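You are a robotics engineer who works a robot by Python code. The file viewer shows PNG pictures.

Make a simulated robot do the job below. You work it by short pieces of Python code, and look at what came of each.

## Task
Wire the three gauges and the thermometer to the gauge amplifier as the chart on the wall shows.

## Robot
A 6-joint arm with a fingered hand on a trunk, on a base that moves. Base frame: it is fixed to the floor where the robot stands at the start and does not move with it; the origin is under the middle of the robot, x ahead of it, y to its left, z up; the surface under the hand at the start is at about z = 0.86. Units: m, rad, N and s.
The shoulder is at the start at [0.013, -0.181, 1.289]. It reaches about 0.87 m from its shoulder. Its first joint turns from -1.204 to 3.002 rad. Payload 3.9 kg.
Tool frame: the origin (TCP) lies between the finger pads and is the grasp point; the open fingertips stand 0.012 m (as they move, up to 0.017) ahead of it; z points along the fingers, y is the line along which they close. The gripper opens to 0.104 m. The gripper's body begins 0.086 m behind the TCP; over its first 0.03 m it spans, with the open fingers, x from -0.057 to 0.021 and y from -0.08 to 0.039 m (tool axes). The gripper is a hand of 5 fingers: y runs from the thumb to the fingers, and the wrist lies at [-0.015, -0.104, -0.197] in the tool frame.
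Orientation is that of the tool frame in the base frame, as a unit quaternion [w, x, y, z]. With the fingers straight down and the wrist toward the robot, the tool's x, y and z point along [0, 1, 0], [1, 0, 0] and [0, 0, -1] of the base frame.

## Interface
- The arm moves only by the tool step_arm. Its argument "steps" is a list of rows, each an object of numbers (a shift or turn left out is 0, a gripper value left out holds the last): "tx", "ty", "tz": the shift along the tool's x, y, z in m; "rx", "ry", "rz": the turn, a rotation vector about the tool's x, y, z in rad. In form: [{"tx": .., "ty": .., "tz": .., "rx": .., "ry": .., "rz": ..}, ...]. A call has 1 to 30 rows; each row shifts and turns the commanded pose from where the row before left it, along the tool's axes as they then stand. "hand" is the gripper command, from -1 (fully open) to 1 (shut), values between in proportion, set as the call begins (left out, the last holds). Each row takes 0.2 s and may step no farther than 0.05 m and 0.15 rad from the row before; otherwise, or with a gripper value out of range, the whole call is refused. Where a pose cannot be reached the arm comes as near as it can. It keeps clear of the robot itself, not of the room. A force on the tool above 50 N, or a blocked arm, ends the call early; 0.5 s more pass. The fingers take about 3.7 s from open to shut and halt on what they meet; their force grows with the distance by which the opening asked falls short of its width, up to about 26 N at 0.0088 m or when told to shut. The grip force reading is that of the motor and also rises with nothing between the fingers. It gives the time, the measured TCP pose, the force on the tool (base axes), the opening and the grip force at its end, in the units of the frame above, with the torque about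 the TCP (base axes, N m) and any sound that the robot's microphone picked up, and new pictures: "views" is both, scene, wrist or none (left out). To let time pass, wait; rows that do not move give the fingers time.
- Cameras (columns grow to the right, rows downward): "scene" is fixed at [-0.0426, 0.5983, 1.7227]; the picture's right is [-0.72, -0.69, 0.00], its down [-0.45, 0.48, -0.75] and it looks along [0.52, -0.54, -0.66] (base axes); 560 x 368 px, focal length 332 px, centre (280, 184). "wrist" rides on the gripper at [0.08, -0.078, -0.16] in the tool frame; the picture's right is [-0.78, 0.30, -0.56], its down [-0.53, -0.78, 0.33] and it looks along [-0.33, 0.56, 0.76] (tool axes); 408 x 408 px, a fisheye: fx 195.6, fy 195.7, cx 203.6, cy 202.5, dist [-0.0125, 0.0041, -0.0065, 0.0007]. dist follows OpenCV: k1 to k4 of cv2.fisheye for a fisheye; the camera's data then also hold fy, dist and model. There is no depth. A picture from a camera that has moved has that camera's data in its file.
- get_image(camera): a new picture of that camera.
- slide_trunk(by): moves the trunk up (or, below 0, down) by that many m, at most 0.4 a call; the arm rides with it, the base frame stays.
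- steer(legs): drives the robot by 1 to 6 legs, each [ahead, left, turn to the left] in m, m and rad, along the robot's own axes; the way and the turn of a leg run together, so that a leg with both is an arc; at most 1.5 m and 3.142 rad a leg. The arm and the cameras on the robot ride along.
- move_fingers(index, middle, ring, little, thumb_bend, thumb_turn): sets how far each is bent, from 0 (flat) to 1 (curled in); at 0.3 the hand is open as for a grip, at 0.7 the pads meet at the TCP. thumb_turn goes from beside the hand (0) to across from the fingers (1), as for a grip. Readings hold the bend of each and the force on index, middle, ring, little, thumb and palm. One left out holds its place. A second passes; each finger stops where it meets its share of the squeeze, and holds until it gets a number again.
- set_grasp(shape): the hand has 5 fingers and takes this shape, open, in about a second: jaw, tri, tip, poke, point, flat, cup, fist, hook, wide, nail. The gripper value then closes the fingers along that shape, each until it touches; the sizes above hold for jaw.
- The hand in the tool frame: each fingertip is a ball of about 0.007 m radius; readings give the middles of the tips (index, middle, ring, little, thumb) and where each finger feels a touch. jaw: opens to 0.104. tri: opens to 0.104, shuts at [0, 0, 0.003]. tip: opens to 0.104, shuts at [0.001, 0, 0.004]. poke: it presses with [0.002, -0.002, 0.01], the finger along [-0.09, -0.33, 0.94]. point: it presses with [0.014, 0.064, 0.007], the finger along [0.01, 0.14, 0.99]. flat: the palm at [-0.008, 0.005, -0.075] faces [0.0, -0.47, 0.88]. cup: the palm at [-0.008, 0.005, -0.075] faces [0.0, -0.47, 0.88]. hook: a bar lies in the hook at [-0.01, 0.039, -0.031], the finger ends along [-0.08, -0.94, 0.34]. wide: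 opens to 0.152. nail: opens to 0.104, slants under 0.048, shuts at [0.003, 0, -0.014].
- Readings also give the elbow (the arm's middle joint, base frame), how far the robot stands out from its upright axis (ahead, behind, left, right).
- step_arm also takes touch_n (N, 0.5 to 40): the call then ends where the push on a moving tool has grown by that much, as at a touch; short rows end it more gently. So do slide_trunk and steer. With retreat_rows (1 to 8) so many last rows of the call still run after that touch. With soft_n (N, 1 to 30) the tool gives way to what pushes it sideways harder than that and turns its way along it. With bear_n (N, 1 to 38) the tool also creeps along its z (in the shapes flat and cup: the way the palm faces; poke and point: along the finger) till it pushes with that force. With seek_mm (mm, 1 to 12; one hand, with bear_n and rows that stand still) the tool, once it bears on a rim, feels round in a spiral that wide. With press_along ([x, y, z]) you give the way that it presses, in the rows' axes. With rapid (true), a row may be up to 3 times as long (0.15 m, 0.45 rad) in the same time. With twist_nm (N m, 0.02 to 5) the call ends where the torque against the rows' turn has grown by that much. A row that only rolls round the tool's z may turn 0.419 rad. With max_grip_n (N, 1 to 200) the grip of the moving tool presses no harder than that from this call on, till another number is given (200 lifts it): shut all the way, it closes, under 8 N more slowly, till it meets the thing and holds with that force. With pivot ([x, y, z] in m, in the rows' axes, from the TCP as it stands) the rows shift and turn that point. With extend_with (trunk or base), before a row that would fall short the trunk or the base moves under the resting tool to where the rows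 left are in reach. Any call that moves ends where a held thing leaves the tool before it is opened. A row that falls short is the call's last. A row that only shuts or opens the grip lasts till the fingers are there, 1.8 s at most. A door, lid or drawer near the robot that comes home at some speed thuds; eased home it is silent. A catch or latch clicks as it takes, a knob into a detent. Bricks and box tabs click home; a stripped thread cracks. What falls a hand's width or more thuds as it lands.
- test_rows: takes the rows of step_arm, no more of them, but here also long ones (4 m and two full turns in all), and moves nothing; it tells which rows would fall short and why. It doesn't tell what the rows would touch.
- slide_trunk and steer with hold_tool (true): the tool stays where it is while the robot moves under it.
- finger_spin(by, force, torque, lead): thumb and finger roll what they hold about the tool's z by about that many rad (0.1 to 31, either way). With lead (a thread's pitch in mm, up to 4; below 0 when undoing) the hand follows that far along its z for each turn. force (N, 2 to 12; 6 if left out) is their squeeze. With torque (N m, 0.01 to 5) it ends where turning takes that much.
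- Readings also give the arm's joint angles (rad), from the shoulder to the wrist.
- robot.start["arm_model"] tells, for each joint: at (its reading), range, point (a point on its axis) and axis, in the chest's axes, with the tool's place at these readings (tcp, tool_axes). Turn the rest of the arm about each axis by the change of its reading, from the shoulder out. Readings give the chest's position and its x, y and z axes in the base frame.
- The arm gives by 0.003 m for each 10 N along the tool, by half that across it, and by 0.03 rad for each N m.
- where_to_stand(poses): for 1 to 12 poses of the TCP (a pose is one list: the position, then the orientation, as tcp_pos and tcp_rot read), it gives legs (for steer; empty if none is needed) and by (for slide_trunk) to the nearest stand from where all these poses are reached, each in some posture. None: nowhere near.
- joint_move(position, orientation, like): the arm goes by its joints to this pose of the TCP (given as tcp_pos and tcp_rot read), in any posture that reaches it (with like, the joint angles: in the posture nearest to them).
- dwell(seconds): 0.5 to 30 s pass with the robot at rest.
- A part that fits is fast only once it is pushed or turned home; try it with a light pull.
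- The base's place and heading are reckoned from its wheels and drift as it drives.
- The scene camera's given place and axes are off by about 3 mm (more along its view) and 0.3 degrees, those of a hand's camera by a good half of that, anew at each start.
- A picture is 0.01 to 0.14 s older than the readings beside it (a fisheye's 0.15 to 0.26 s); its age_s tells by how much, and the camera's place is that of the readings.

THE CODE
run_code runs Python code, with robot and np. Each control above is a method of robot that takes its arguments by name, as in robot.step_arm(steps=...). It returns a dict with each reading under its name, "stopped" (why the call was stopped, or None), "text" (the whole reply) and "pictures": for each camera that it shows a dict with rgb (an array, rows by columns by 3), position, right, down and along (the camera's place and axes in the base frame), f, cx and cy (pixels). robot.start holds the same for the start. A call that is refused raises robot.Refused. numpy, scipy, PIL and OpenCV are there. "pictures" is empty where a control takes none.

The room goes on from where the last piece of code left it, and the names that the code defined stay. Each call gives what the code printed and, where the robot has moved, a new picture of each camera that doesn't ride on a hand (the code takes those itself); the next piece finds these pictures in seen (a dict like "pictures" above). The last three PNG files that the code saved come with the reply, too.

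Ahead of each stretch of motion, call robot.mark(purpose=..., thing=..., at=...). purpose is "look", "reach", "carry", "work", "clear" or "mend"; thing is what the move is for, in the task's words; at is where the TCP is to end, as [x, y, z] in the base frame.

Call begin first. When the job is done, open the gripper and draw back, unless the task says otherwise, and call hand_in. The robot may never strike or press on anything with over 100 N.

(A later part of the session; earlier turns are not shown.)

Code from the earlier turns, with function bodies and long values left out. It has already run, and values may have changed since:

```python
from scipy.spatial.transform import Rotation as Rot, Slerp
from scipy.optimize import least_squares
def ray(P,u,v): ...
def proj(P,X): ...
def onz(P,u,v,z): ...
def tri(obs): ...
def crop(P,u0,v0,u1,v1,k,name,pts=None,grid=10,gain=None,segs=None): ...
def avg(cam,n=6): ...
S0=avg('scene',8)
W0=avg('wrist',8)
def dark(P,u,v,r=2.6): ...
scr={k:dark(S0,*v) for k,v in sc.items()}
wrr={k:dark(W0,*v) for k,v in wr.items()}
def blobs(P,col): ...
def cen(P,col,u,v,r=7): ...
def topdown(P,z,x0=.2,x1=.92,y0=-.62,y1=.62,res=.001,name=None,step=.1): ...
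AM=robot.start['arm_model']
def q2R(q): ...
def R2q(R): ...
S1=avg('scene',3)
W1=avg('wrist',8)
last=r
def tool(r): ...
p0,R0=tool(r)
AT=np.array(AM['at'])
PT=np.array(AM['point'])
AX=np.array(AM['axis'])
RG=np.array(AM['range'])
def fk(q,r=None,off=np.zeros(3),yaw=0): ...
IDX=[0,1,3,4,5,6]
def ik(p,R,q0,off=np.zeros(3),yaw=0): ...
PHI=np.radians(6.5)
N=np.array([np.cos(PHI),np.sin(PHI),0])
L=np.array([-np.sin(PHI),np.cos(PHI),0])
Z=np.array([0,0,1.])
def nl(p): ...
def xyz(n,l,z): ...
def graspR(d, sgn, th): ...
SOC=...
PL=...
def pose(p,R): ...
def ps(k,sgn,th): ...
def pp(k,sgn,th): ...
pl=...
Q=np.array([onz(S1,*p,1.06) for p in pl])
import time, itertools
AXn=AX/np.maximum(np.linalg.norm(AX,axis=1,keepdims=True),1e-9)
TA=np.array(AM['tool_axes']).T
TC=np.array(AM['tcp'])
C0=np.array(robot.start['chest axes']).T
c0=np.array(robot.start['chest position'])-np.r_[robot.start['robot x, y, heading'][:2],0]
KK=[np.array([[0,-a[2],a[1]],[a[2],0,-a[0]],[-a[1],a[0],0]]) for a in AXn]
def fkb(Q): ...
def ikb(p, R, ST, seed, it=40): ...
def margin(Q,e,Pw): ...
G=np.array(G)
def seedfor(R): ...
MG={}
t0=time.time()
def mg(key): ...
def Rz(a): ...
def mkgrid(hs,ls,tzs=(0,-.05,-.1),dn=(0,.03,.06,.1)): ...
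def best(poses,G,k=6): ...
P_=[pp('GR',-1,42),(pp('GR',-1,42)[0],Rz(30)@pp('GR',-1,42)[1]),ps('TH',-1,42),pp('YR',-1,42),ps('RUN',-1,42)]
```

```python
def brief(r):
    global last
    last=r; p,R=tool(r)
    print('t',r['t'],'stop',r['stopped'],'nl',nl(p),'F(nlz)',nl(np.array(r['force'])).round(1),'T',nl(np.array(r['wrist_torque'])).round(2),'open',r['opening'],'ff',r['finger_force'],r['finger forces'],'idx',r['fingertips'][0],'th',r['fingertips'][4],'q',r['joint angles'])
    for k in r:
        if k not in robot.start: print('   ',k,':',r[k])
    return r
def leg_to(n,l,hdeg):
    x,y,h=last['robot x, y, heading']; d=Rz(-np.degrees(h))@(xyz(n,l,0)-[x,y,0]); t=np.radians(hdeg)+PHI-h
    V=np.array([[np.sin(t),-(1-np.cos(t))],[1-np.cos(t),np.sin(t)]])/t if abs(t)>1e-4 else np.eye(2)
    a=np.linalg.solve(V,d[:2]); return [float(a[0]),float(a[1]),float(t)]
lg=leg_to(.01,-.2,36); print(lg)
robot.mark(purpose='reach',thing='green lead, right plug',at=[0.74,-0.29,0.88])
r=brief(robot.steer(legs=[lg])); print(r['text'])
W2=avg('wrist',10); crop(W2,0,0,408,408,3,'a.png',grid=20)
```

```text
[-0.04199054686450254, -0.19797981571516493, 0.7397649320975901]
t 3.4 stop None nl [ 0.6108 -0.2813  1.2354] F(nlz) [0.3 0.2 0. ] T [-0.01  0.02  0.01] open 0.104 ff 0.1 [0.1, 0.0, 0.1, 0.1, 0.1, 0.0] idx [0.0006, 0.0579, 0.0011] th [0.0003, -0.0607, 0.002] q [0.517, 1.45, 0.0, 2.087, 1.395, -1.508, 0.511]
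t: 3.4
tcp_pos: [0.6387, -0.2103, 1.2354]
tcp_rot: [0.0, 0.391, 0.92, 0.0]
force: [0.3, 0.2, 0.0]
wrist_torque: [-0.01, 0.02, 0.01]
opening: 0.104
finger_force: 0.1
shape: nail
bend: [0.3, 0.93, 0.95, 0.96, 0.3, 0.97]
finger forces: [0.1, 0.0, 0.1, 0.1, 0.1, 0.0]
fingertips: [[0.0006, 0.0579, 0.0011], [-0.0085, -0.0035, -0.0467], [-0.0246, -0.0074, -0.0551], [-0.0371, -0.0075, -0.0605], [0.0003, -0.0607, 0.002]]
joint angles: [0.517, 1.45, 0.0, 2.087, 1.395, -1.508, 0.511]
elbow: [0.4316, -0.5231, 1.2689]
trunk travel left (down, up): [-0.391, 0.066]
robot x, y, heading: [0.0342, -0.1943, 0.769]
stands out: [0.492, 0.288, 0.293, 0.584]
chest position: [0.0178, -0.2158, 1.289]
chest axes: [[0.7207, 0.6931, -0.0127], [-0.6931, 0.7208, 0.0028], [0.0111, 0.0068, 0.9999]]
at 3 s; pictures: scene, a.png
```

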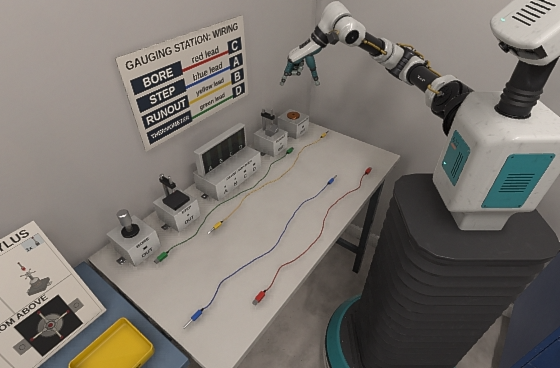

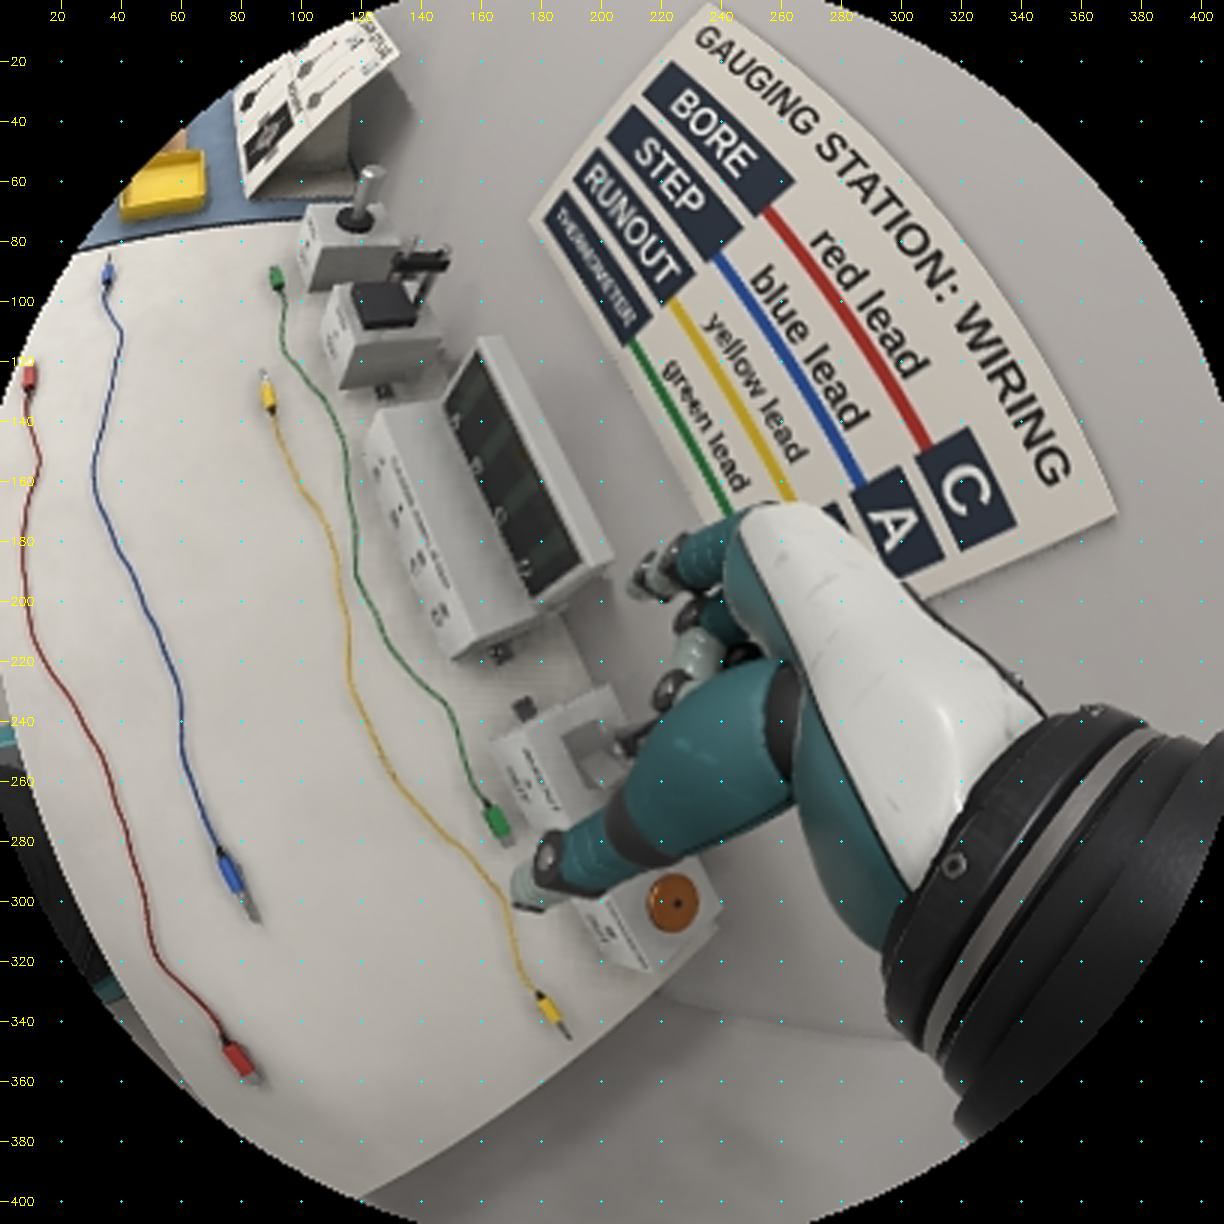

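```python
def camR(P): return np.stack([P['right'],P['down'],P['along']],1)
pa,Ra=tool(r)
CAMR=Rot.from_matrix([Ra.T@camR(W2),R0.T@camR(W1)]).mean().as_matrix(); CAMP=(Ra.T@(W2['position']-pa)+R0.T@(W1['position']-p0))/2
print(CAMR,CAMP)
def vcam(p,R):
    P=dict(W2); C=R@CAMR; P.update(position=p+R@CAMP,right=C[:,0],down=C[:,1],along=C[:,2]); return P
def rows_path(way,start=None,ds=.03,da=.11):
    p,R=start or tool(last); rows=[]
    for w in way:
        p1,R1=w[0],w[1]; d=w[2] if len(w)>2 else ds
        rv=Rot.from_matrix(R.T@R1).as_rotvec(); n=max(1,int(np.ceil(max(np.linalg.norm(p1-p)/d,np.linalg.norm(rv)/da))))
        dp=(p1-p)/n; dR=Rot.from_rotvec(rv/n).as_matrix()
        for i in range(n):
            t=R.T@dp; rows.append(dict(zip(['tx','ty','tz','rx','ry','rz'],[float(v) for v in np.r_[t,rv/n]]))); R=R@dR
        p,R=p1,R1
    return rows
def go(way,ds=.03,da=.11,start=None,test=True,**kw):
    rows=rows_path(way,start,ds,da)
    if test:
        t=robot.test_rows(steps=rows); print(len(rows),'rows;',t['text'])
        if test=='only': return t
    return brief(robot.step_arm(steps=rows,**kw))
def hv(o): return float(1-2*o/.104)
Rg=Rz(30)@graspR(-L,-1,42)
for c in [(.66,-.35,.96),(.67,-.39,.94),(.665,-.385,.93),(.66,-.38,.92)]:
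    P=vcam(xyz(*c),Rg); print(c,proj(P,xyz(.702,-.37,.873)),proj(P,xyz(.702,-.397,.873)),proj(P,SOC['RUN']),proj(P,SOC['TH']),nl(P['position']))
print(proj(P,xyz(*c)+Rg@[0,-.022,-.005]),proj(P,xyz(*c)+Rg@[0,.022,-.005]))
t=go([(xyz(.665,-.39,.935),Rg)],test='only'); print(t)
```

```text
[[-0.7764 -0.5333 -0.3358]
 [ 0.2938 -0.7777  0.5558]
 [-0.5575  0.3329  0.7605]] [ 0.0811 -0.0772 -0.1582]
(0.66, -0.35, 0.96) [154.3394 223.8806] [157.0456 240.1982] [185.8372 201.6245] [192.6528 287.7438] [ 0.5101 -0.2447  1.0233]
(0.67, -0.39, 0.94) [158.888  201.2063] [161.4449 220.9491] [194.923  176.2851] [199.8665 278.7446] [ 0.5201 -0.2847  1.0033]
(0.665, -0.385, 0.93) [168.3412 204.4092] [170.5285 223.8909] [204.0367 179.6571] [206.7128 280.2384] [ 0.5151 -0.2797  0.9933]
(0.66, -0.38, 0.92) [177.7478 207.5717] [179.54   226.7576] [212.9664 182.999 ] [213.3978 281.6331] [ 0.5101 -0.2747  0.9833]
[196.8253 258.4471] [210.1738 219.3104]
11 rows; would fall short: row 1, 2, 3, 4, 5, 6, 7, 9 (row 1: the arm can't take that pose from this posture; short by 0.026 m and 0.052 rad; another posture of the arm reaches the last pose; with extend_with the robot looks for a place from which the rows are in reach)
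fingertips at the last pose, as now bent (base frame): [[0.753, -0.279, 0.935], [0.688, -0.294, 0.977], [0.689, -0.302, 0.994], [0.692, -0.306, 1.006], [0.658, -0.349, 0.935]]
{'stopped': None, 'text': "would fall short: row 1, 2, 3, 4, 5, 6, 7, 9 (row 1: the arm can't take that pose from this posture; short by 0.026 m and 0.052 rad; another posture of the arm reaches the last pose; with extend_with the robot looks for a place from which the rows are in reach)\nfingertips at the last pose, as now bent (base frame): [[0.753, -0.279, 0.935], [0.688, -0.294, 0.977], [0.689, -0.302, 0.994], [0.692, -0.306, 1.006], [0.658, -0.349, 0.935]]", 'would fall short': "row 1, 2, 3, 4, 5, 6, 7, 9 (row 1: the arm can't take that pose from this posture; short by 0.026 m and 0.052 rad; another posture of the arm reaches the last pose; with extend_with the robot looks for a place from which the rows are in reach)", 'fingertips at the last pose, as now bent (base frame)': [[0.753, -0.279, 0.935], [0.688, -0.294, 0.977], [0.689, -0.302, 0.994], [0.692, -0.306, 1.006], [0.658, -0.349, 0.935]], 'pictures': {}}
at 3 s; pictures: scene
```

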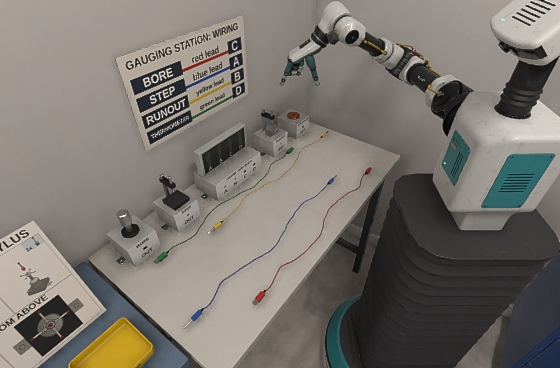

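```python
def jpath(p1,R1,seed=None,n=14,qs=None,start=None):
    qs=np.array(last['joint angles']) if qs is None else np.array(qs)
    q1,e=ik(p1,R1,seed if seed is not None else qs)
    ps_,Rs_=start or tool(last); pf,Rf,_=fk(qs); ep=ps_-pf; er=Rot.from_matrix(Rs_@Rf.T).as_rotvec()
    way=[]
    for s in np.linspace(0,1,n+1)[1:]:
        p,R,_=fk(qs+(q1-qs)*s); way.append((p+ep*(1-s),Rot.from_rotvec(er*(1-s)).as_matrix()@R))
    way[-1]=(p1,R1); print('q1',q1.round(2),'err',round(e,4))
    return way
way=jpath(xyz(.66,-.39,.94),Rg,seed=[.16,.56,0,1.36,-.23,-.94,.09],n=12)
for p,R in way: print(nl(p),nl(R[:,2]))
t=go(way,ds=.05,da=.15,test='only')
```

```text
q1 [-0.17  0.81  0.    1.88 -0.07 -1.2   0.25] err 0.0
[ 0.6311 -0.2824  1.2134] [ 0.0403 -0.0192 -0.999 ]
[ 0.6489 -0.2852  1.19  ] [ 0.0791 -0.0448 -0.9959]
[ 0.664  -0.2899  1.1654] [ 0.116  -0.077  -0.9903]
[ 0.6763 -0.2963  1.1398] [ 0.1507 -0.1156 -0.9818]
[ 0.6855 -0.3043  1.1137] [ 0.1828 -0.1605 -0.97  ]
[ 0.6915 -0.3138  1.0872] [ 0.2122 -0.211  -0.9542]
[ 0.6942 -0.3246  1.0608] [ 0.2388 -0.2666 -0.9338]
[ 0.6937 -0.3366  1.0347] [ 0.2624 -0.3261 -0.9082]
[ 0.69   -0.3494  1.0093] [ 0.2834 -0.3886 -0.8767]
[ 0.683  -0.3628  0.9849] [ 0.3021 -0.4527 -0.8389]
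[ 0.673  -0.3764  0.9617] [ 0.3189 -0.5168 -0.7945]
[ 0.66 -0.39  0.94] [ 0.3346 -0.5795 -0.7431]
12 rows; every row is in reach
fingertips at the last pose, as now bent (base frame): [[0.749, -0.279, 0.94], [0.683, -0.295, 0.982], [0.685, -0.302, 0.999], [0.687, -0.307, 1.011], [0.654, -0.349, 0.94]]
at 3 s; pictures: scene
```

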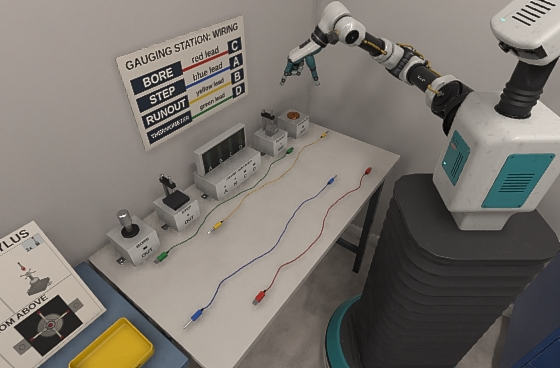

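```python
way2=[(p-N*.025*np.sin(np.pi*(i+1)/12),R) for i,(p,R) in enumerate(way)]
t=go(way2,ds=.05,da=.15,test='only')
if 'every row' in t['text']:
    r=go(way2,ds=.05,da=.15,test=False,hand=hv(.03))
    time.sleep(.4)
    W3=avg('wrist',16); S3=avg('scene',2)
    crop(W3,0,0,408,408,3,'a.png',grid=20); crop(W3,130,140,270,290,8,'b.png'); crop(S3,240,80,360,180,10,'c.png')
```

```text
12 rows; would fall short: row 2, 3, 4, 5, 6, 7, 8, 9, 10, 11, 12 (row 2: the arm can't take that pose from this posture; short by 0.027 m and 0.052 rad; another posture of the arm reaches the last pose; with extend_with the robot looks for a place from which the rows are in reach)
fingertips at the last pose, as now bent (base frame): [[0.749, -0.279, 0.94], [0.683, -0.295, 0.982], [0.685, -0.302, 0.999], [0.687, -0.307, 1.011], [0.654, -0.349, 0.94]]
at 3 s; pictures: scene
```

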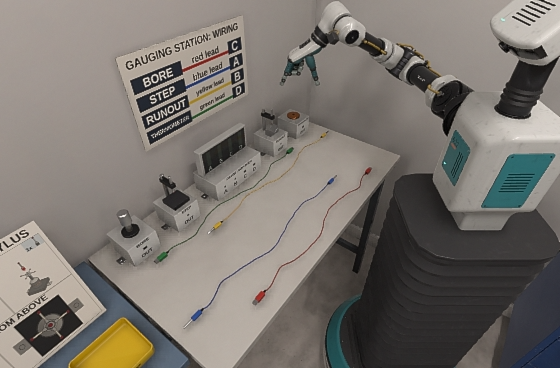

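```python
def jinfo(Q):
    Q=np.atleast_2d(np.array(Q,float)); x,Rm,P,A=fkb(Q); J=np.concatenate([np.cross(A,x[:,None]-P),.3*A],2)
    return np.sign(np.linalg.det(J))*np.linalg.svd(J,compute_uv=False)[:,-1]
qs=np.array(last['joint angles']); q1=np.array([-0.17,0.81,0,1.88,-0.07,-1.2,0.25])
print(jinfo([qs+(q1-qs)*s for s in np.linspace(0,1,13)]))
print(jinfo([[-0.07,1.26,0,0.97,2.26,-0.76,-2.21],[0.06,0.99,0,1.41,1.37,-0.65,-1.46]]))
sh=[0,0,0,0,.006,.013,.018,.02,.018,.013,.007,0]
way2=[(p-N*sh[i],R) for i,(p,R) in enumerate(way)]
t=go(way2,ds=.05,da=.15,test='only')
if 'every row' in t['text']:
    r=go(way2,ds=.05,da=.15,test=False,hand=hv(.03))
    time.sleep(.4)
    W3=avg('wrist',16); S3=avg('scene',2)
    crop(W3,0,0,408,408,3,'a.png',grid=20); crop(W3,130,140,270,290,8,'b.png'); crop(S3,240,80,360,180,10,'c.png')
```

```text
[-0.0074 -0.0098 -0.0127 -0.0161 -0.0201 -0.0246 -0.0297 -0.0352 -0.0412 -0.0477 -0.0545 -0.0617 -0.0694]
[-0.0396 -0.0636]
12 rows; every row is in reach
fingertips at the last pose, as now bent (base frame): [[0.748, -0.279, 0.94], [0.683, -0.295, 0.982], [0.685, -0.302, 0.999], [0.687, -0.307, 1.011], [0.654, -0.349, 0.939]]
t 7.0 stop None nl [ 0.6618 -0.3902  0.9416] F(nlz) [ 0.7  1.1 -0.1] T [-0.01  0.   -0.02] open 0.0291 ff 0.1 [0.0, 0.0, 0.0, 0.0, 0.1, 0.1] idx [0.0018, 0.0215, -0.0131] th [0.0022, -0.0229, -0.0155] q [-0.157, 0.801, 0.0, 1.895, -0.073, -1.227, 0.241]
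    joints allow a turn about the tool's z of : [2.443, -1.571]
at 7 s; pictures: scene, a.png, b.png, c.png
```

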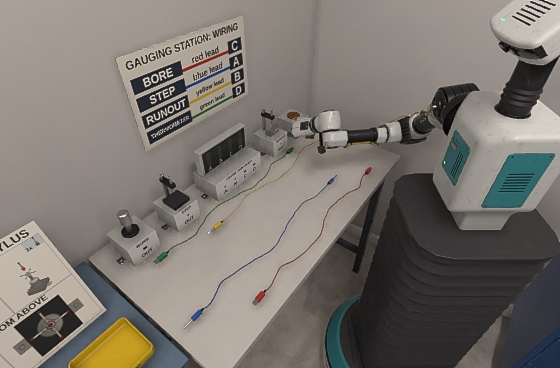

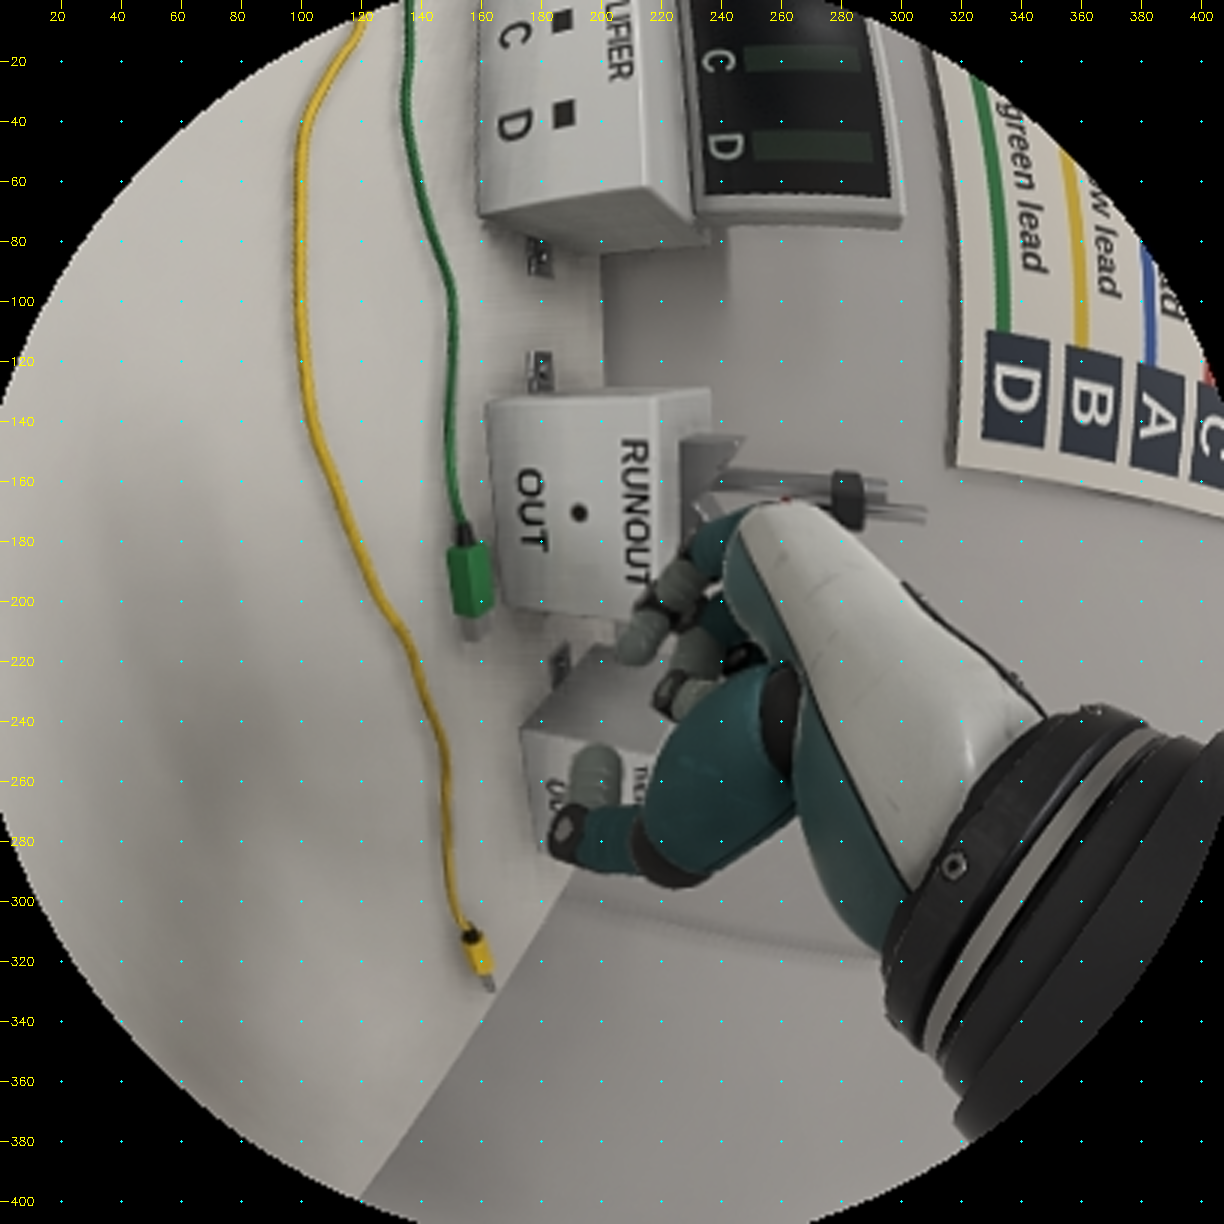

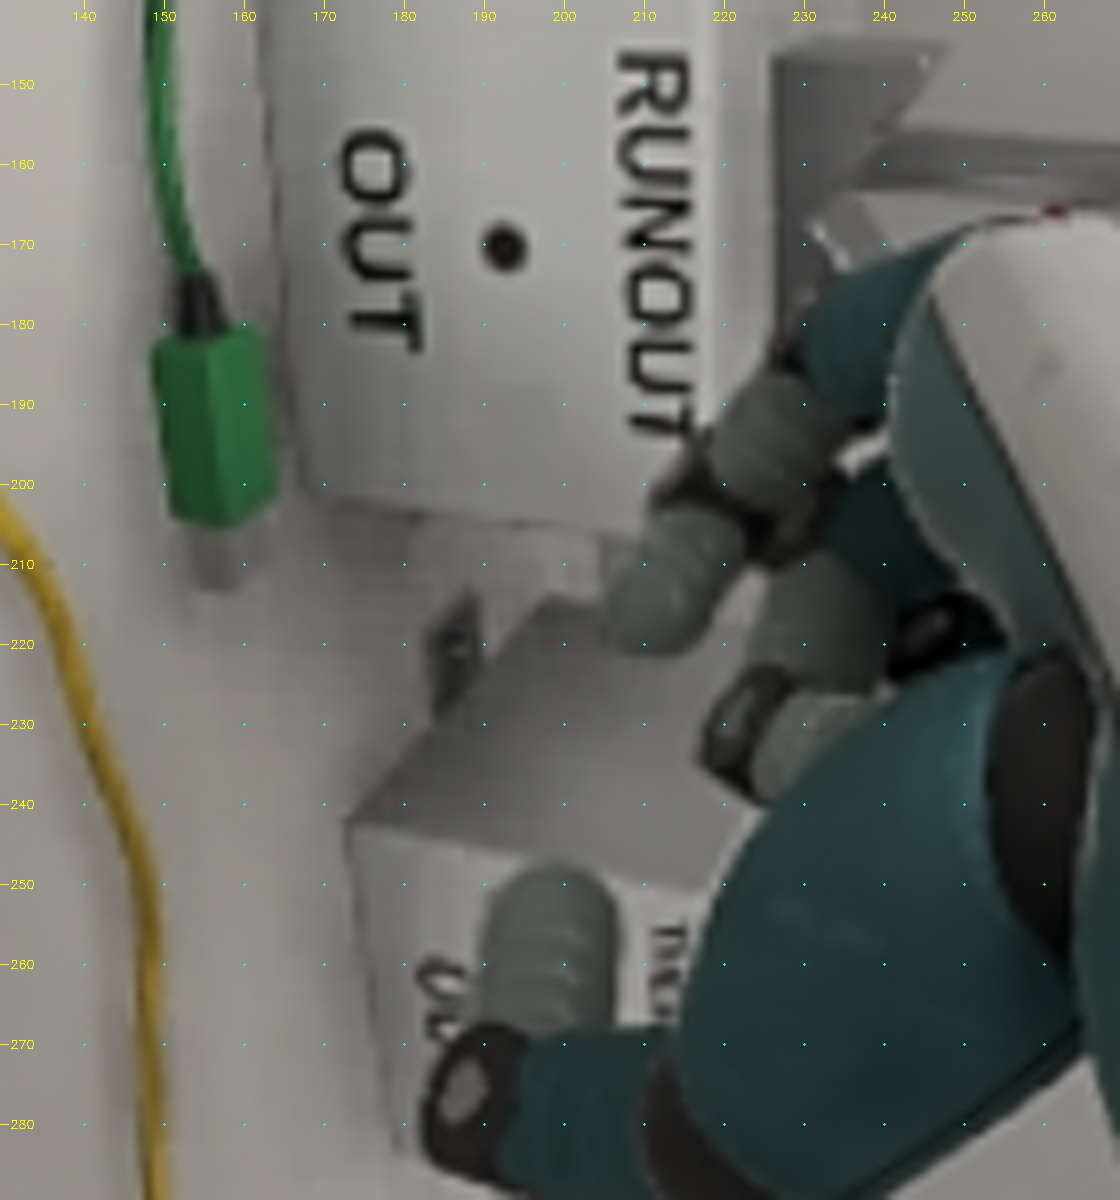

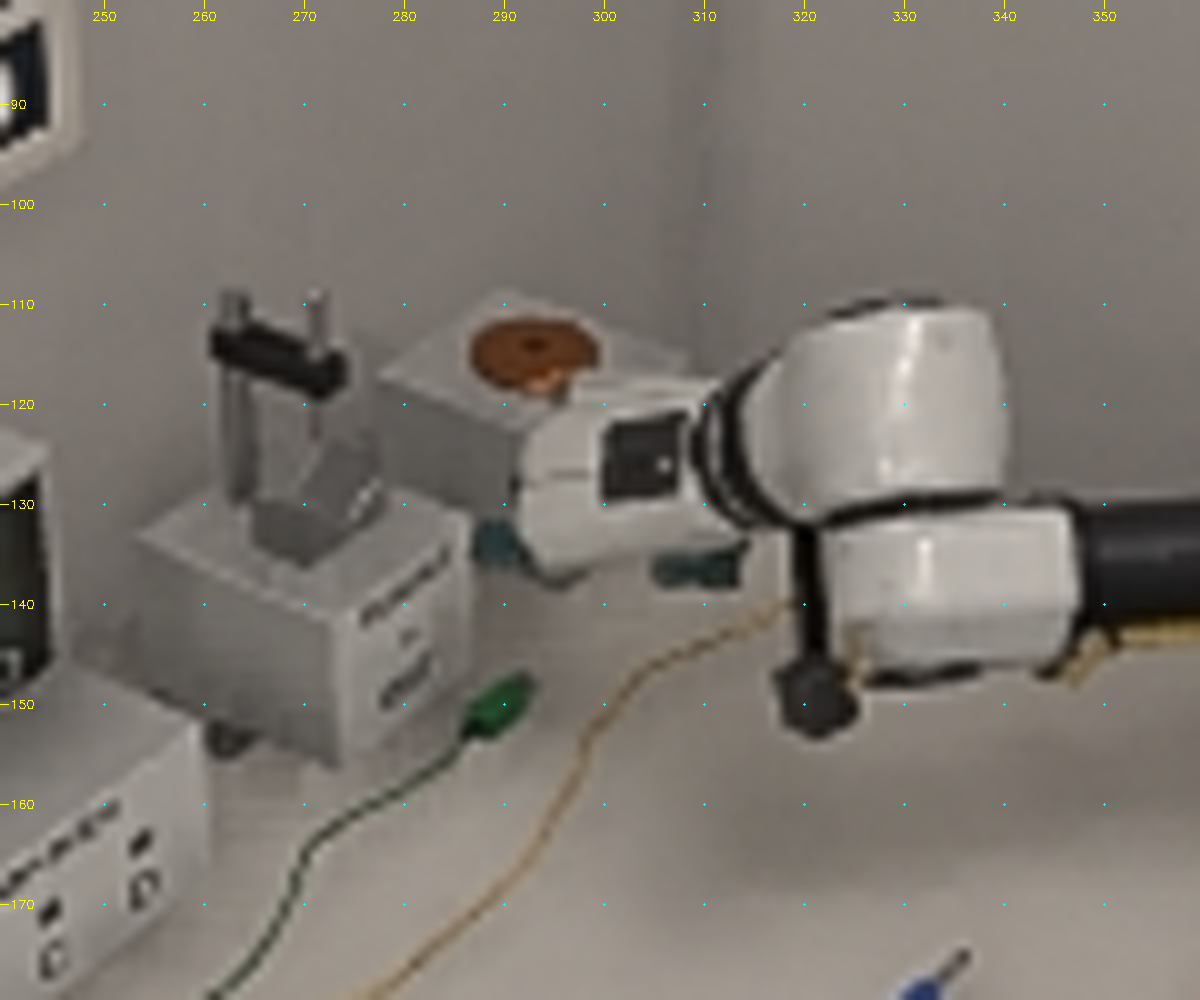

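```python
r3=last
crop(W3,138,165,178,220,22,'a.png',grid=5,gain=(0,160)); crop(W2,130,190,200,295,12,'b.png',grid=5); crop(W3,150,0,240,90,12,'c.png',gain=(0,200))
p3,R3=tool(r3)
print(proj(W3,p3+np.array(r3['fingertips'])@R3.T))
```

```text
[[212.5014 215.8278]
 [237.8079 235.3568]
 [257.1132 246.0112]
 [272.3883 250.6043]
 [199.7944 255.8241]]
at 7 s; pictures: a.png, b.png, c.png
```

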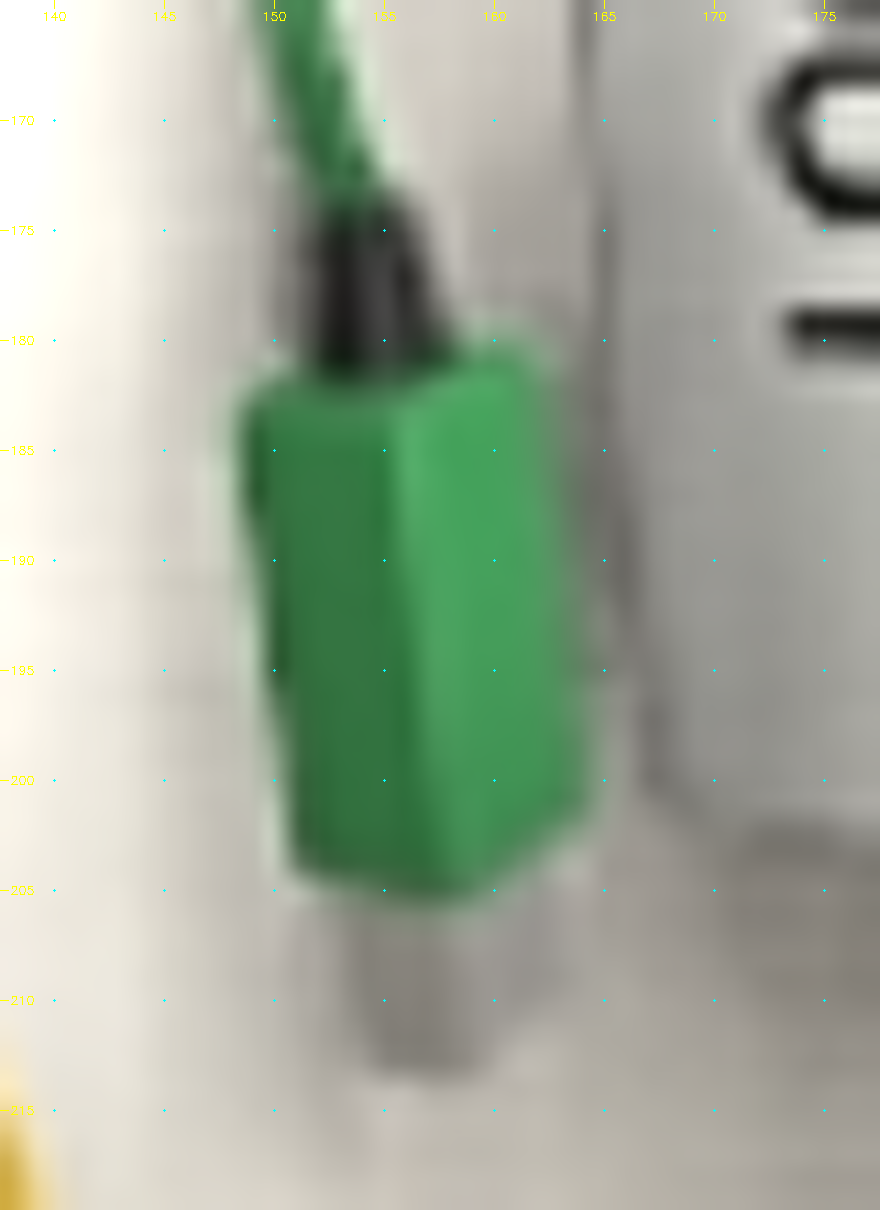

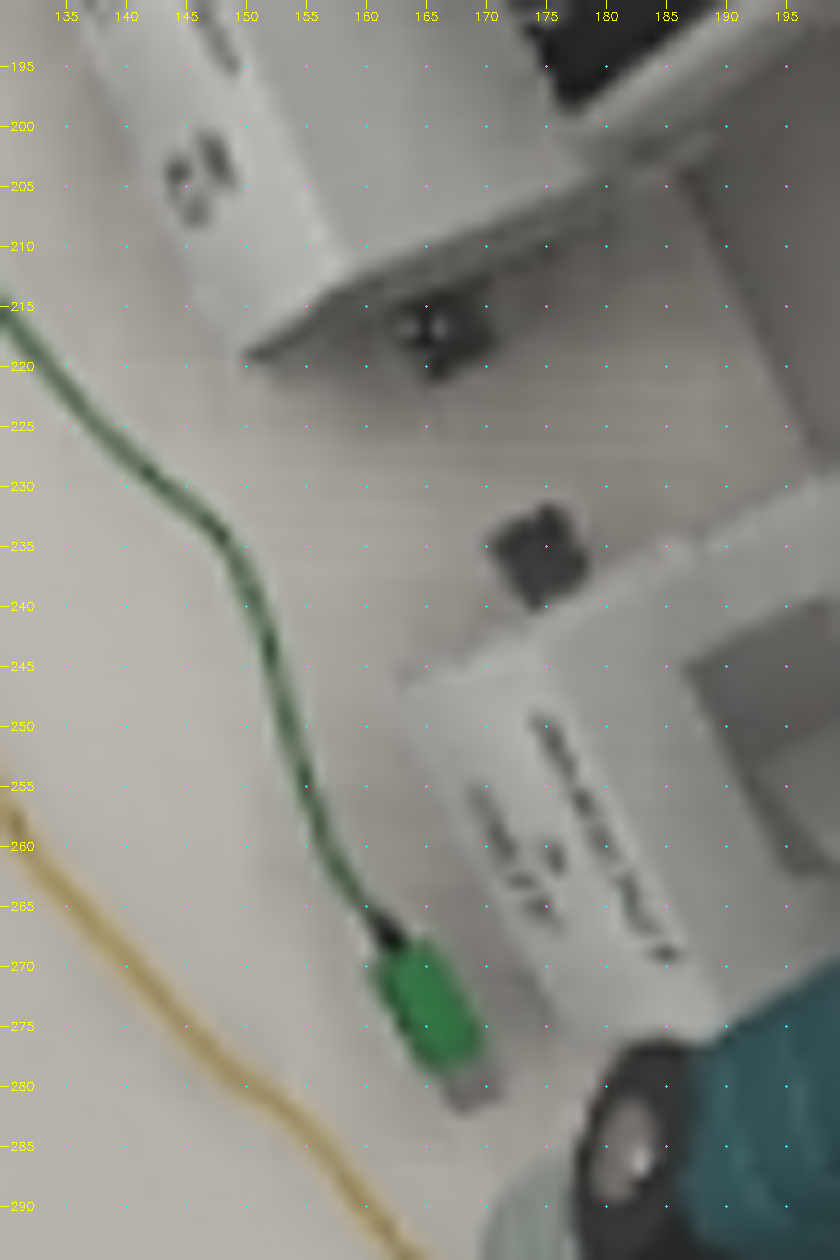

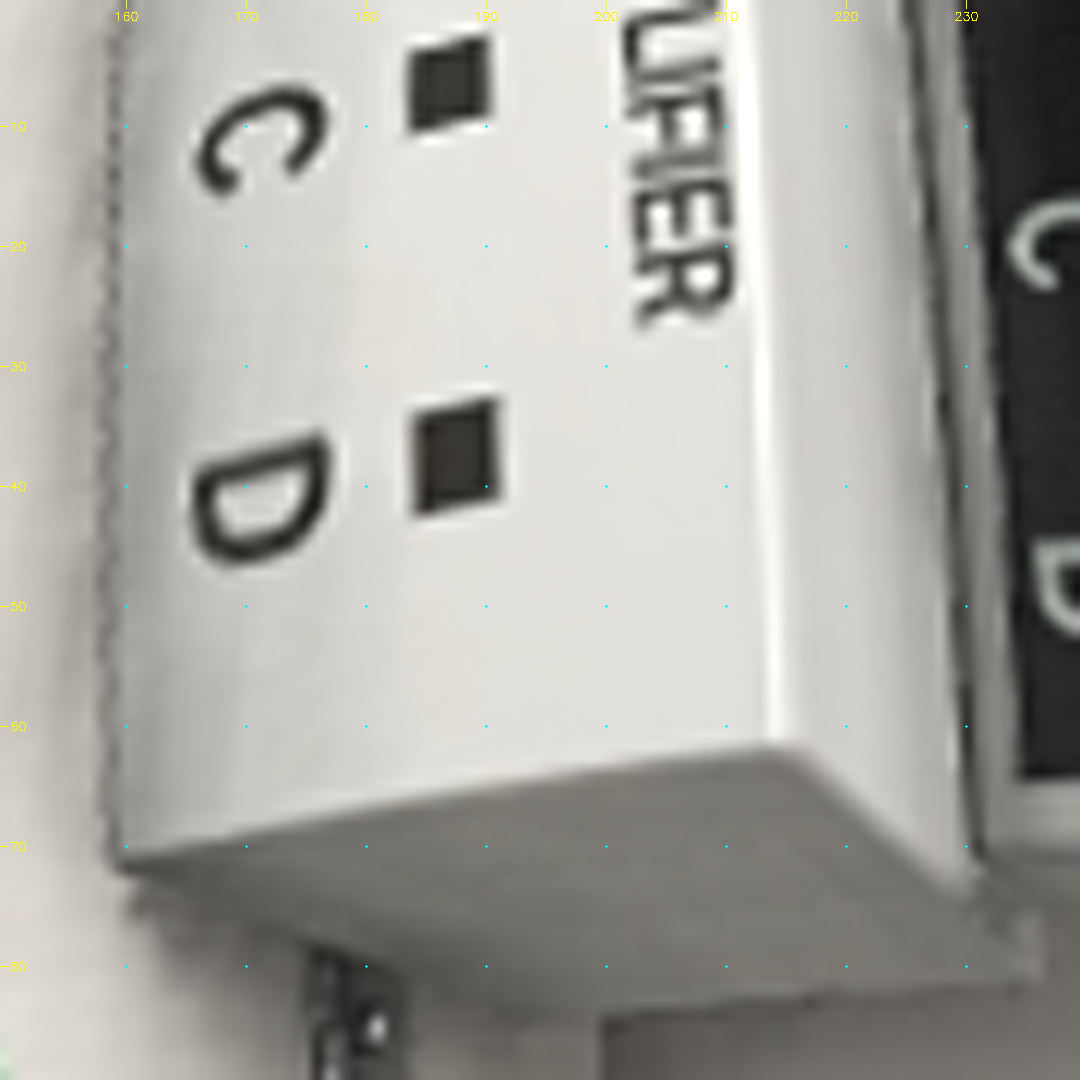

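```python
VIEWS={'S':(S0,None),'W0':(W0,0),'W2':(W2,1),'W3':(W3,1)}
OBS=[]
def ob(view,name,uv,sd=.4): OBS.append((view,name,np.array(uv,float),sd))
scr['RUN']=(280.3,143.0); scr['TH']=dark(S0,302.4,126,1.8)
for k,v in scr.items(): ob('S',k,v,.25)
for k,v in wrr.items(): ob('W0',k,v,.3)
ob('W2','D',(147.5,202.8));ob('W2','RUN',(175.6,261))
ob('W3','D',dark(W3,187.5,37.7,7),.25);ob('W3','RUN',dark(W3,192.6,170.5,5),.25);ob('W3','C',(187,6.4),.4)
ob('W2','ampBR',(149.7,219.3),.6);ob('W3','ampBR',(158.7,71.2),.6);ob('W0','ampBR',(99.8,125.3),.6)
ob('W2','ampTR',(158.5,212.7),.6);ob('W3','ampTR',(214.2,61.6),.6);ob('W0','ampTR',(103,109),.6);ob('S','ampTR',(259.5,151.5),.6)
ob('W2','runBL',(162.8,246.3),.7);ob('W3','runBL',(161.7,133.3),.7);ob('S','runBL',(273.3,156.2),.7)
ob('W2','runBR',(175.8,275),1);ob('W3','runBR',(167.3,201.3),.7)
ob('W3','thBL',(172.7,242.6),.6);ob('S','thBL',(295.8,138.7),.6);ob('W0','thBL',(163,159),.8)
for v,uv,rr in [('S',(289.6,150),6),('W0',(134.3,152.5),7),('W2',(165,273.5),8)]: ob(v,'GR',cen(VIEWS[v][0],'green',*uv,rr),.4)
ob('W3','GR',(156.3,192.8),.4)
ob('S','YR',(323,134.5),.4);ob('W0','YR',(178.9,192.8),.4);ob('W2','YR',cen(W2,'yellow',183.3,336.3,6),.4);ob('W3','YR',(159.5,317.3),.7)
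TIPS=[(np.array(r3['fingertips'][0]),np.array([211.5,215.0])),(np.array(r3['fingertips'][4]),np.array([198.3,255.5]))]
CAL={'w':np.zeros(6),'s':np.zeros(6),'d':{}}; LM={}; CUR=1
def corr(P,c,d=None):
    C=camR(P); Q=dict(P); pos=P['position']+C@c[:3]; C=C@Rot.from_rotvec(c[3:]).as_matrix()
    if d is not None:
        Rd=Rot.from_rotvec([0,0,d[2]]).as_matrix(); pos=Rd@pos+[d[0],d[1],0]; C=Rd@C
    Q.update(position=pos,right=C[:,0],down=C[:,1],along=C[:,2]); return Q
def cw(P): return corr(P,CAL['w'])
def cs(P): return corr(P,CAL['s'])
def cview(v):
    P,s=VIEWS[v]
    return cs(P) if s is None else corr(P,CAL['w'],None if s==CUR else CAL['d'].get(s,np.zeros(3)))
TOOLCAM=vcam(np.zeros(3),np.eye(3))
def BA(show=True):
    global ROW
    names=sorted({o[1] for o in OBS}); st=sorted({s for P,s in VIEWS.values() if s is not None and s!=CUR})
    for k in names:
        if k not in LM: LM[k]=np.array(SOC[k]) if k in SOC else tri([(cview(o[0]),*o[2]) for o in OBS if o[1]==k])[0]
    x0=np.r_[CAL['w'],CAL['s'],[PHI,.735,.908],np.zeros(3*len(st)),np.concatenate([LM[k] for k in names])]
    by={v:[o for o in OBS if o[0]==v] for v in VIEWS}; by={v:(np.array([names.index(o[1]) for o in l]),np.array([o[2] for o in l]),np.array([o[3] for o in l])) for v,l in by.items() if l}
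    def f(x,det=False):
        X=x[15+3*len(st):].reshape(-1,3); res=[x[:3]/.002,x[3:6]/.0035,x[6:9]/[.003,.003,.006],x[9:12]/.0055]
        D={s:x[15+3*i:18+3*i] for i,s in enumerate(st)}
        for s in st: res.append(D[s]/[.02,.02,.03])
        for v,(ii,uv,sd) in by.items():
            P,s=VIEWS[v]; Q=corr(P,x[6:12],D.get(0)) if s is None else corr(P,x[:6],D.get(s))
            e=np.atleast_2d(proj(Q,X[ii]))-uv; res.append((e/sd[:,None]).ravel())
            if det: print(v,{names[i]:tuple(float(a) for a in ee.round(1)) for i,ee in zip(ii,e) if np.abs(ee).max()>.5})
        Q=corr(TOOLCAM,x[:6])
        for t,uv in TIPS: res.append((proj(Q,t)-uv)/.6)
        nn=np.array([np.cos(x[12]),np.sin(x[12]),0])
        for k in SOC: res.append([(X[names.index(k)]@nn-x[13])/.0007,(X[names.index(k)][2]-x[14])/.0005])
        return np.concatenate(res)
    s=least_squares(f,x0,x_scale=.001,loss='soft_l1',f_scale=2); x=s.x
    CAL['w']=x[:6]; CAL['s']=x[6:12]; CAL['d']={s_:x[15+3*i:18+3*i] for i,s_ in enumerate(st)}; ROW=x[12:15]
    for k,X in zip(names,x[15+3*len(st):].reshape(-1,3)): LM[k]=X
    if show:
        f(x,True); print(CAL,'row',np.degrees(ROW[0]),ROW[1:])
        for k in names: print(k,nl(LM[k]))
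def cs(P): return corr(P,CAL['s'],CAL['d'].get(0))
BA()
```

```text
S {'runBL': (-0.5, 0.5)}
W0 {'ampTR': (0.3, 0.8), 'thBL': (-0.1, 1.7)}
W2 {'runBR': (0.1, 1.0)}
W3 {}
{'w': array([ 0.002 ,  0.0004, -0.0028, -0.003 ,  0.0001, -0.0013]), 's': array([ 0.0009,  0.    ,  0.0038, -0.0057,  0.0033,  0.0053]), 'd': {0: array([-0.0017,  0.002 ,  0.0074])}} row 6.879825896515262 [0.7295 0.907 ]
A [0.7294 0.0013 0.9068]
B [ 0.7299 -0.0538  0.9069]
BORE [0.7273 0.3491 0.907 ]
C [ 0.7302 -0.1085  0.9071]
D [ 0.7307 -0.1632  0.907 ]
GR [ 0.7014 -0.3641  0.8688]
RUN [ 0.7319 -0.341   0.907 ]
STEP [0.7284 0.1786 0.907 ]
TH [ 0.7328 -0.5101  0.9069]
YR [ 0.6484 -0.5582  0.8702]
ampBR [ 0.7366 -0.2024  0.8604]
ampTR [ 0.7331 -0.2038  0.9398]
runBL [ 0.7354 -0.2914  0.8625]
runBR [ 0.7295 -0.3872  0.8656]
thBL [ 0.7375 -0.4646  0.8615]
at 7 s; pictures: none, as the robot has not moved
```

```python
W3c=cw(W3); W2c=cw(W2)
cor=[((-1,-1,-1),(148.3,182.8)),((-1,-1,1),(155.3,183.3)),((-1,1,1),(161.7,179.7)),((1,1,1),(164.3,201.8)),((1,-1,1),(158,205.8)),((1,-1,-1),(150.8,204.3))]
c2=cen(W2,'green',165,273.5,8)
def f(x):
    c=x[:3]; Rp=Rz(x[3])@np.stack([-L,N,Z],1); h=x[4:7]/2
    res=[proj(W3c,c+Rp@(np.array(s)*h))-uv for s,uv in cor]+[3*(proj(W2c,c)-c2)]
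    res+=[proj(W2c,c+Rp@(np.array(s)*h))-uv for s,uv in [((-1,-1,-1),(159.8,269.8)),((-1,1,1),(165.2,267.2)),((1,1,1),(170.2,277.2)),((1,-1,-1),(164.8,279.3))]]
    m=x[7:10]
    res+=[proj(W3c,c+Rp@np.array([h[0]+m[0],a*m[1]/2,b*m[2]/2]))-uv for a,b,uv in [(-1,-1,(154.3,213.2)),(-1,1,(159.3,213.8)),(1,1,(163.5,210.3))]]
    res+=[proj(W2c,c+Rp@np.array([h[0]+m[0],a*m[1]/2,b*m[2]/2]))-uv for a,b,uv in [(-1,-1,(167.3,282.3)),(1,1,(171.5,280.8))]]
    return np.concatenate(res)
s=least_squares(f,np.r_[LM['GR'],0,.03,.016,.01,.012,.012,.006],x_scale=[.001]*3+[1]+[.001]*6); print(nl(s.x[:3]),s.x[3:],s.fun.round(1))
def onplane(P,u,v,X,n):
    o,d=ray(P,u,v); return o+d*((X-o)@n)/(d@n)
print([nl(onplane(W3c,*uv,LM['D'],N)-LM['D']) for uv in [(183.7,34),(191,32.4),(191.3,41.1),(183.9,42.7)]])
print([nl(onplane(W3c,*uv,LM['RUN'],N)-LM['RUN']) for uv in [(189.8,170.5),(195.5,170.5),(192.6,167.4),(192.6,173.6)]])
for uv in [(108,160),(115,180),(128,200),(139,220),(146,240),(148,260),(149,280)]: print(nl(onz(W3c,*uv,.8655)))
print('run top edge',nl(onplane(W3c,217.5,131,LM['RUN'],N)),nl(onplane(W3c,205,206,LM['RUN'],N)))
TC_=corr(TOOLCAM,CAL['w'])
for nm,uv,x in [('idx DIP',(219.5,202),.004),('idx PIP',(231,188),.008),('idx MCP',(249,178),.012),('th IP',(192,278),.003),('mid DIP',(225,231),-.008),('mid PIP',(233,207),-.006)]:
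    print(nm,onplane(TC_,*uv,np.array([x,0,0]),np.array([1.,0,0])))
```

```text
[ 0.7021 -0.3639  0.8681] [0.0696 0.0299 0.0147 0.0111 0.0124 0.0109 0.008 ] [-0.2 -0.3  0.1 -0.3  0.1 -0.  -0.1 -0.3  0.1 -0.1  0.3  0.4 -0.4  0.4  0.3  0.4  0.4  0.6  0.2 -0.4  0.  -0.1 -0.1 -0.3 -0.2 -0.  -0.   0.1  0.3  0.2  0.1
  0. ]
[array([-0.    ,  0.0071, -0.005 ]), array([-0.    ,  0.007 ,  0.0051]), array([-0.    , -0.0069,  0.0052]), array([ 0.    , -0.0069, -0.005 ])]
[array([-0.    , -0.0001, -0.0039]), array([0.    , 0.0003, 0.0041]), array([0.    , 0.0042, 0.0003]), array([-0.    , -0.004 , -0.0002])]
[ 0.6328 -0.3076  0.8655]
[ 0.6381 -0.3289  0.8655]
[ 0.6517 -0.3553  0.8655]
[ 0.6636 -0.3853  0.8655]
[ 0.669  -0.4167  0.8655]
[ 0.6643 -0.4461  0.8655]
[ 0.656  -0.4767  0.8655]
run top edge [ 0.7319 -0.2909  0.9412] [ 0.7319 -0.3885  0.9226]
idx DIP [ 0.004   0.0323 -0.0246]
idx PIP [ 0.008   0.0376 -0.0445]
idx MCP [ 0.012   0.0306 -0.073 ]
th IP [ 0.003  -0.0452 -0.0191]
mid DIP [-0.008   0.0045 -0.0297]
mid PIP [-0.006   0.0287 -0.0349]
at 7 s; pictures: none, as the robot has not moved
```

```python
ZT=.8625; GRc=s.x[:3].copy()
r=brief(robot.set_grasp(shape='tri')); print(r['fingertips'])
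```

```text
t 7.9 stop None nl [ 0.6619 -0.3903  0.9414] F(nlz) [-0.5  0.2 -0.6] T [-0.01 -0.03 -0.02] open 0.0947 ff 0.2 [0.1, 0.0, 0.1, 0.0, 0.0, 0.0] idx [0.0074, 0.0534, 0.0042] th [0.0004, -0.0592, 0.0023] q [-0.157, 0.801, 0.0, 1.895, -0.073, -1.227, 0.241]
[[0.0074, 0.0534, 0.0042], [-0.0095, 0.0548, 0.0041], [-0.0246, -0.0074, -0.0551], [-0.0364, -0.0078, -0.0625], [0.0004, -0.0592, 0.0023]]
at 8 s; pictures: scene
```

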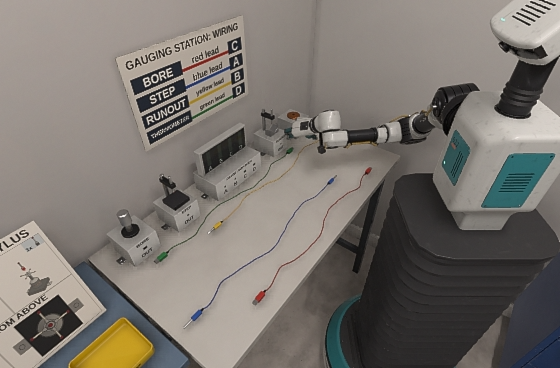

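```python
def handpts(o):
    yb=o/2+.007
    return {'it':(.0074,yb,.004,.007),'iD':(.009,yb+.010,-.011,.0075),'iP':(.01,.027+yb*.5,-.034,.008),'iM':(.012,.031,-.072,.011),
     'mt':(-.0095,yb,.004,.007),'mD':(-.009,yb+.011,-.011,.0075),'mP':(-.008,.030+yb*.5,-.033,.008),'mM':(-.007,.031,-.07,.011),
     'rP':(-.026,.03,-.038,.008),'rD':(-.025,.003,-.036,.0075),'rM':(-.026,.031,-.072,.011),'lP':(-.043,.026,-.05,.008),'lD':(-.039,.003,-.046,.0075),'lM':(-.047,.026,-.08,.011),
     'tt':(.0004,-yb,.003,.007),'tI':(.003,-yb-.013,-.018,.009),'tM':(0,-.04,-.045,.012),'cam':(.081,-.078,-.165,.025),'wr':(-.015,-.137,-.24,.06)}
def Rax(a,deg): return Rot.from_rotvec(np.array(a)*np.radians(deg)).as_matrix()
tipI=np.array([.0074,.021,.004]); XI=xyz(.7185,-.358,ZT+.008)
for yaw,th,ti in [(30,42,0),(30,42,7),(25,40,7),(20,35,7),(30,45,9),(35,45,9),(20,42,9)]:
    R=Rax(L,-ti)@Rz(yaw)@graspR(-L,-1,th); p=XI-R@tipI
    H={k:(nl(p+R@np.array(v[:3])),v[3]) for k,v in handpts(.028).items()}
    print(yaw,th,ti,{k:round(float(.732-x[0]-r_)*1000,1) for k,(x,r_) in H.items() if x[0]>.71},'thumb',H['tt'][0],'camz',round(H['cam'][0][2]-ZT,3))
```

```text
30 42 0 {'it': 6.5, 'iD': 3.0, 'iP': 4.9, 'mt': 0.2, 'mD': -4.6, 'mP': -4.7, 'rP': -0.7, 'rM': 6.9, 'lP': 0.5, 'lM': 6.1} thumb [ 0.6844 -0.3829  0.8759] camz 0.084
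30 42 7 {'it': 6.5, 'iD': 4.2, 'iP': 8.1, 'mt': 1.6, 'mD': -1.8, 'mP': -0.0, 'rP': 5.9, 'lP': 9.5} thumb [ 0.684  -0.3829  0.8717] camz 0.063
25 40 7 {'it': 6.5, 'iD': 2.8, 'iP': 5.1, 'mt': 2.4, 'mD': -2.4, 'mP': -2.4, 'rP': 4.5, 'lP': 8.4} thumb [ 0.6821 -0.38    0.8713] camz 0.07
20 35 7 {'it': 6.5, 'iD': 1.4, 'iP': 1.8, 'mt': 3.0, 'mD': -3.3, 'mP': -5.0, 'rP': 2.5, 'rM': 8.6, 'lP': 6.2} thumb [ 0.6805 -0.3772  0.8707] camz 0.086
30 45 9 {'it': 6.5, 'iD': 4.7, 'iP': 9.5, 'mt': 2.5, 'mD': -0.4, 'mP': 2.2, 'rP': 9.1} thumb [ 0.6838 -0.3827  0.8707] camz 0.048
35 45 9 {'it': 6.5, 'iD': 6.0, 'iP': 12.3, 'mt': 1.6, 'mD': 0.0, 'mP': 4.2, 'rP': 10.0} thumb [ 0.686  -0.3856  0.8711] camz 0.047
20 42 9 {'it': 6.5, 'iD': 2.1, 'iP': 3.6, 'mt': 4.0, 'mD': -1.5, 'mP': -2.2, 'rP': 6.6, 'lP': 12.0} thumb [ 0.6802 -0.3766  0.8699] camz 0.06
at 8 s; pictures: none, as the robot has not moved
```

```python
Rd=Rax(L,-8)@Rz(30)@graspR(-L,-1,44); tipI=np.array([.0074,.023,.004])
pd=XI-Rd@tipI
r=go([(pd+xyz(-.03,0,.045),Rd,.005),(pd+xyz(-.014,0,.024),Rd,.006)],hand=hv(.032))
time.sleep(.4); print(r['fingertips']); r4=r
W4=avg('wrist',16); S4=avg('scene',2); p4,R4=tool(r)
HP=handpts(.032)
crop(W4,160,140,280,290,8,'b.png',pts=proj(cw(W4),[p4+R4@np.array(v[:3]) for k,v in HP.items() if k[0] in 'imt']),gain=(0,200)); crop(S4,250,100,340,180,12,'c.png')
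```

```text
11 rows; every row is in reach
fingertips at the last pose, as now bent (base frame): [[0.764, -0.257, 0.897], [0.773, -0.264, 0.91], [0.696, -0.28, 0.953], [0.695, -0.283, 0.966], [0.675, -0.328, 0.89]]
t 12.7 stop None nl [ 0.6854 -0.3707  0.8995] F(nlz) [0. 0. 0.] T [0.   0.01 0.02] open 0.0315 ff 0.1 [0.0, 0.0, 0.0, 0.0, 0.0, 0.1] idx [0.008, 0.023, 0.0034] th [0.0003, -0.0239, 0.0024] q [-0.066, 0.559, 0.0, 1.658, -0.44, -0.983, 0.246]
    joints allow a turn about the tool's z of : [2.618, -3.142]
[[0.008, 0.023, 0.0034], [-0.0085, 0.0228, 0.0032], [-0.0246, -0.0074, -0.0551], [-0.0363, -0.0084, -0.0604], [0.0003, -0.0239, 0.0024]]
at 13 s; pictures: scene, b.png, c.png
```

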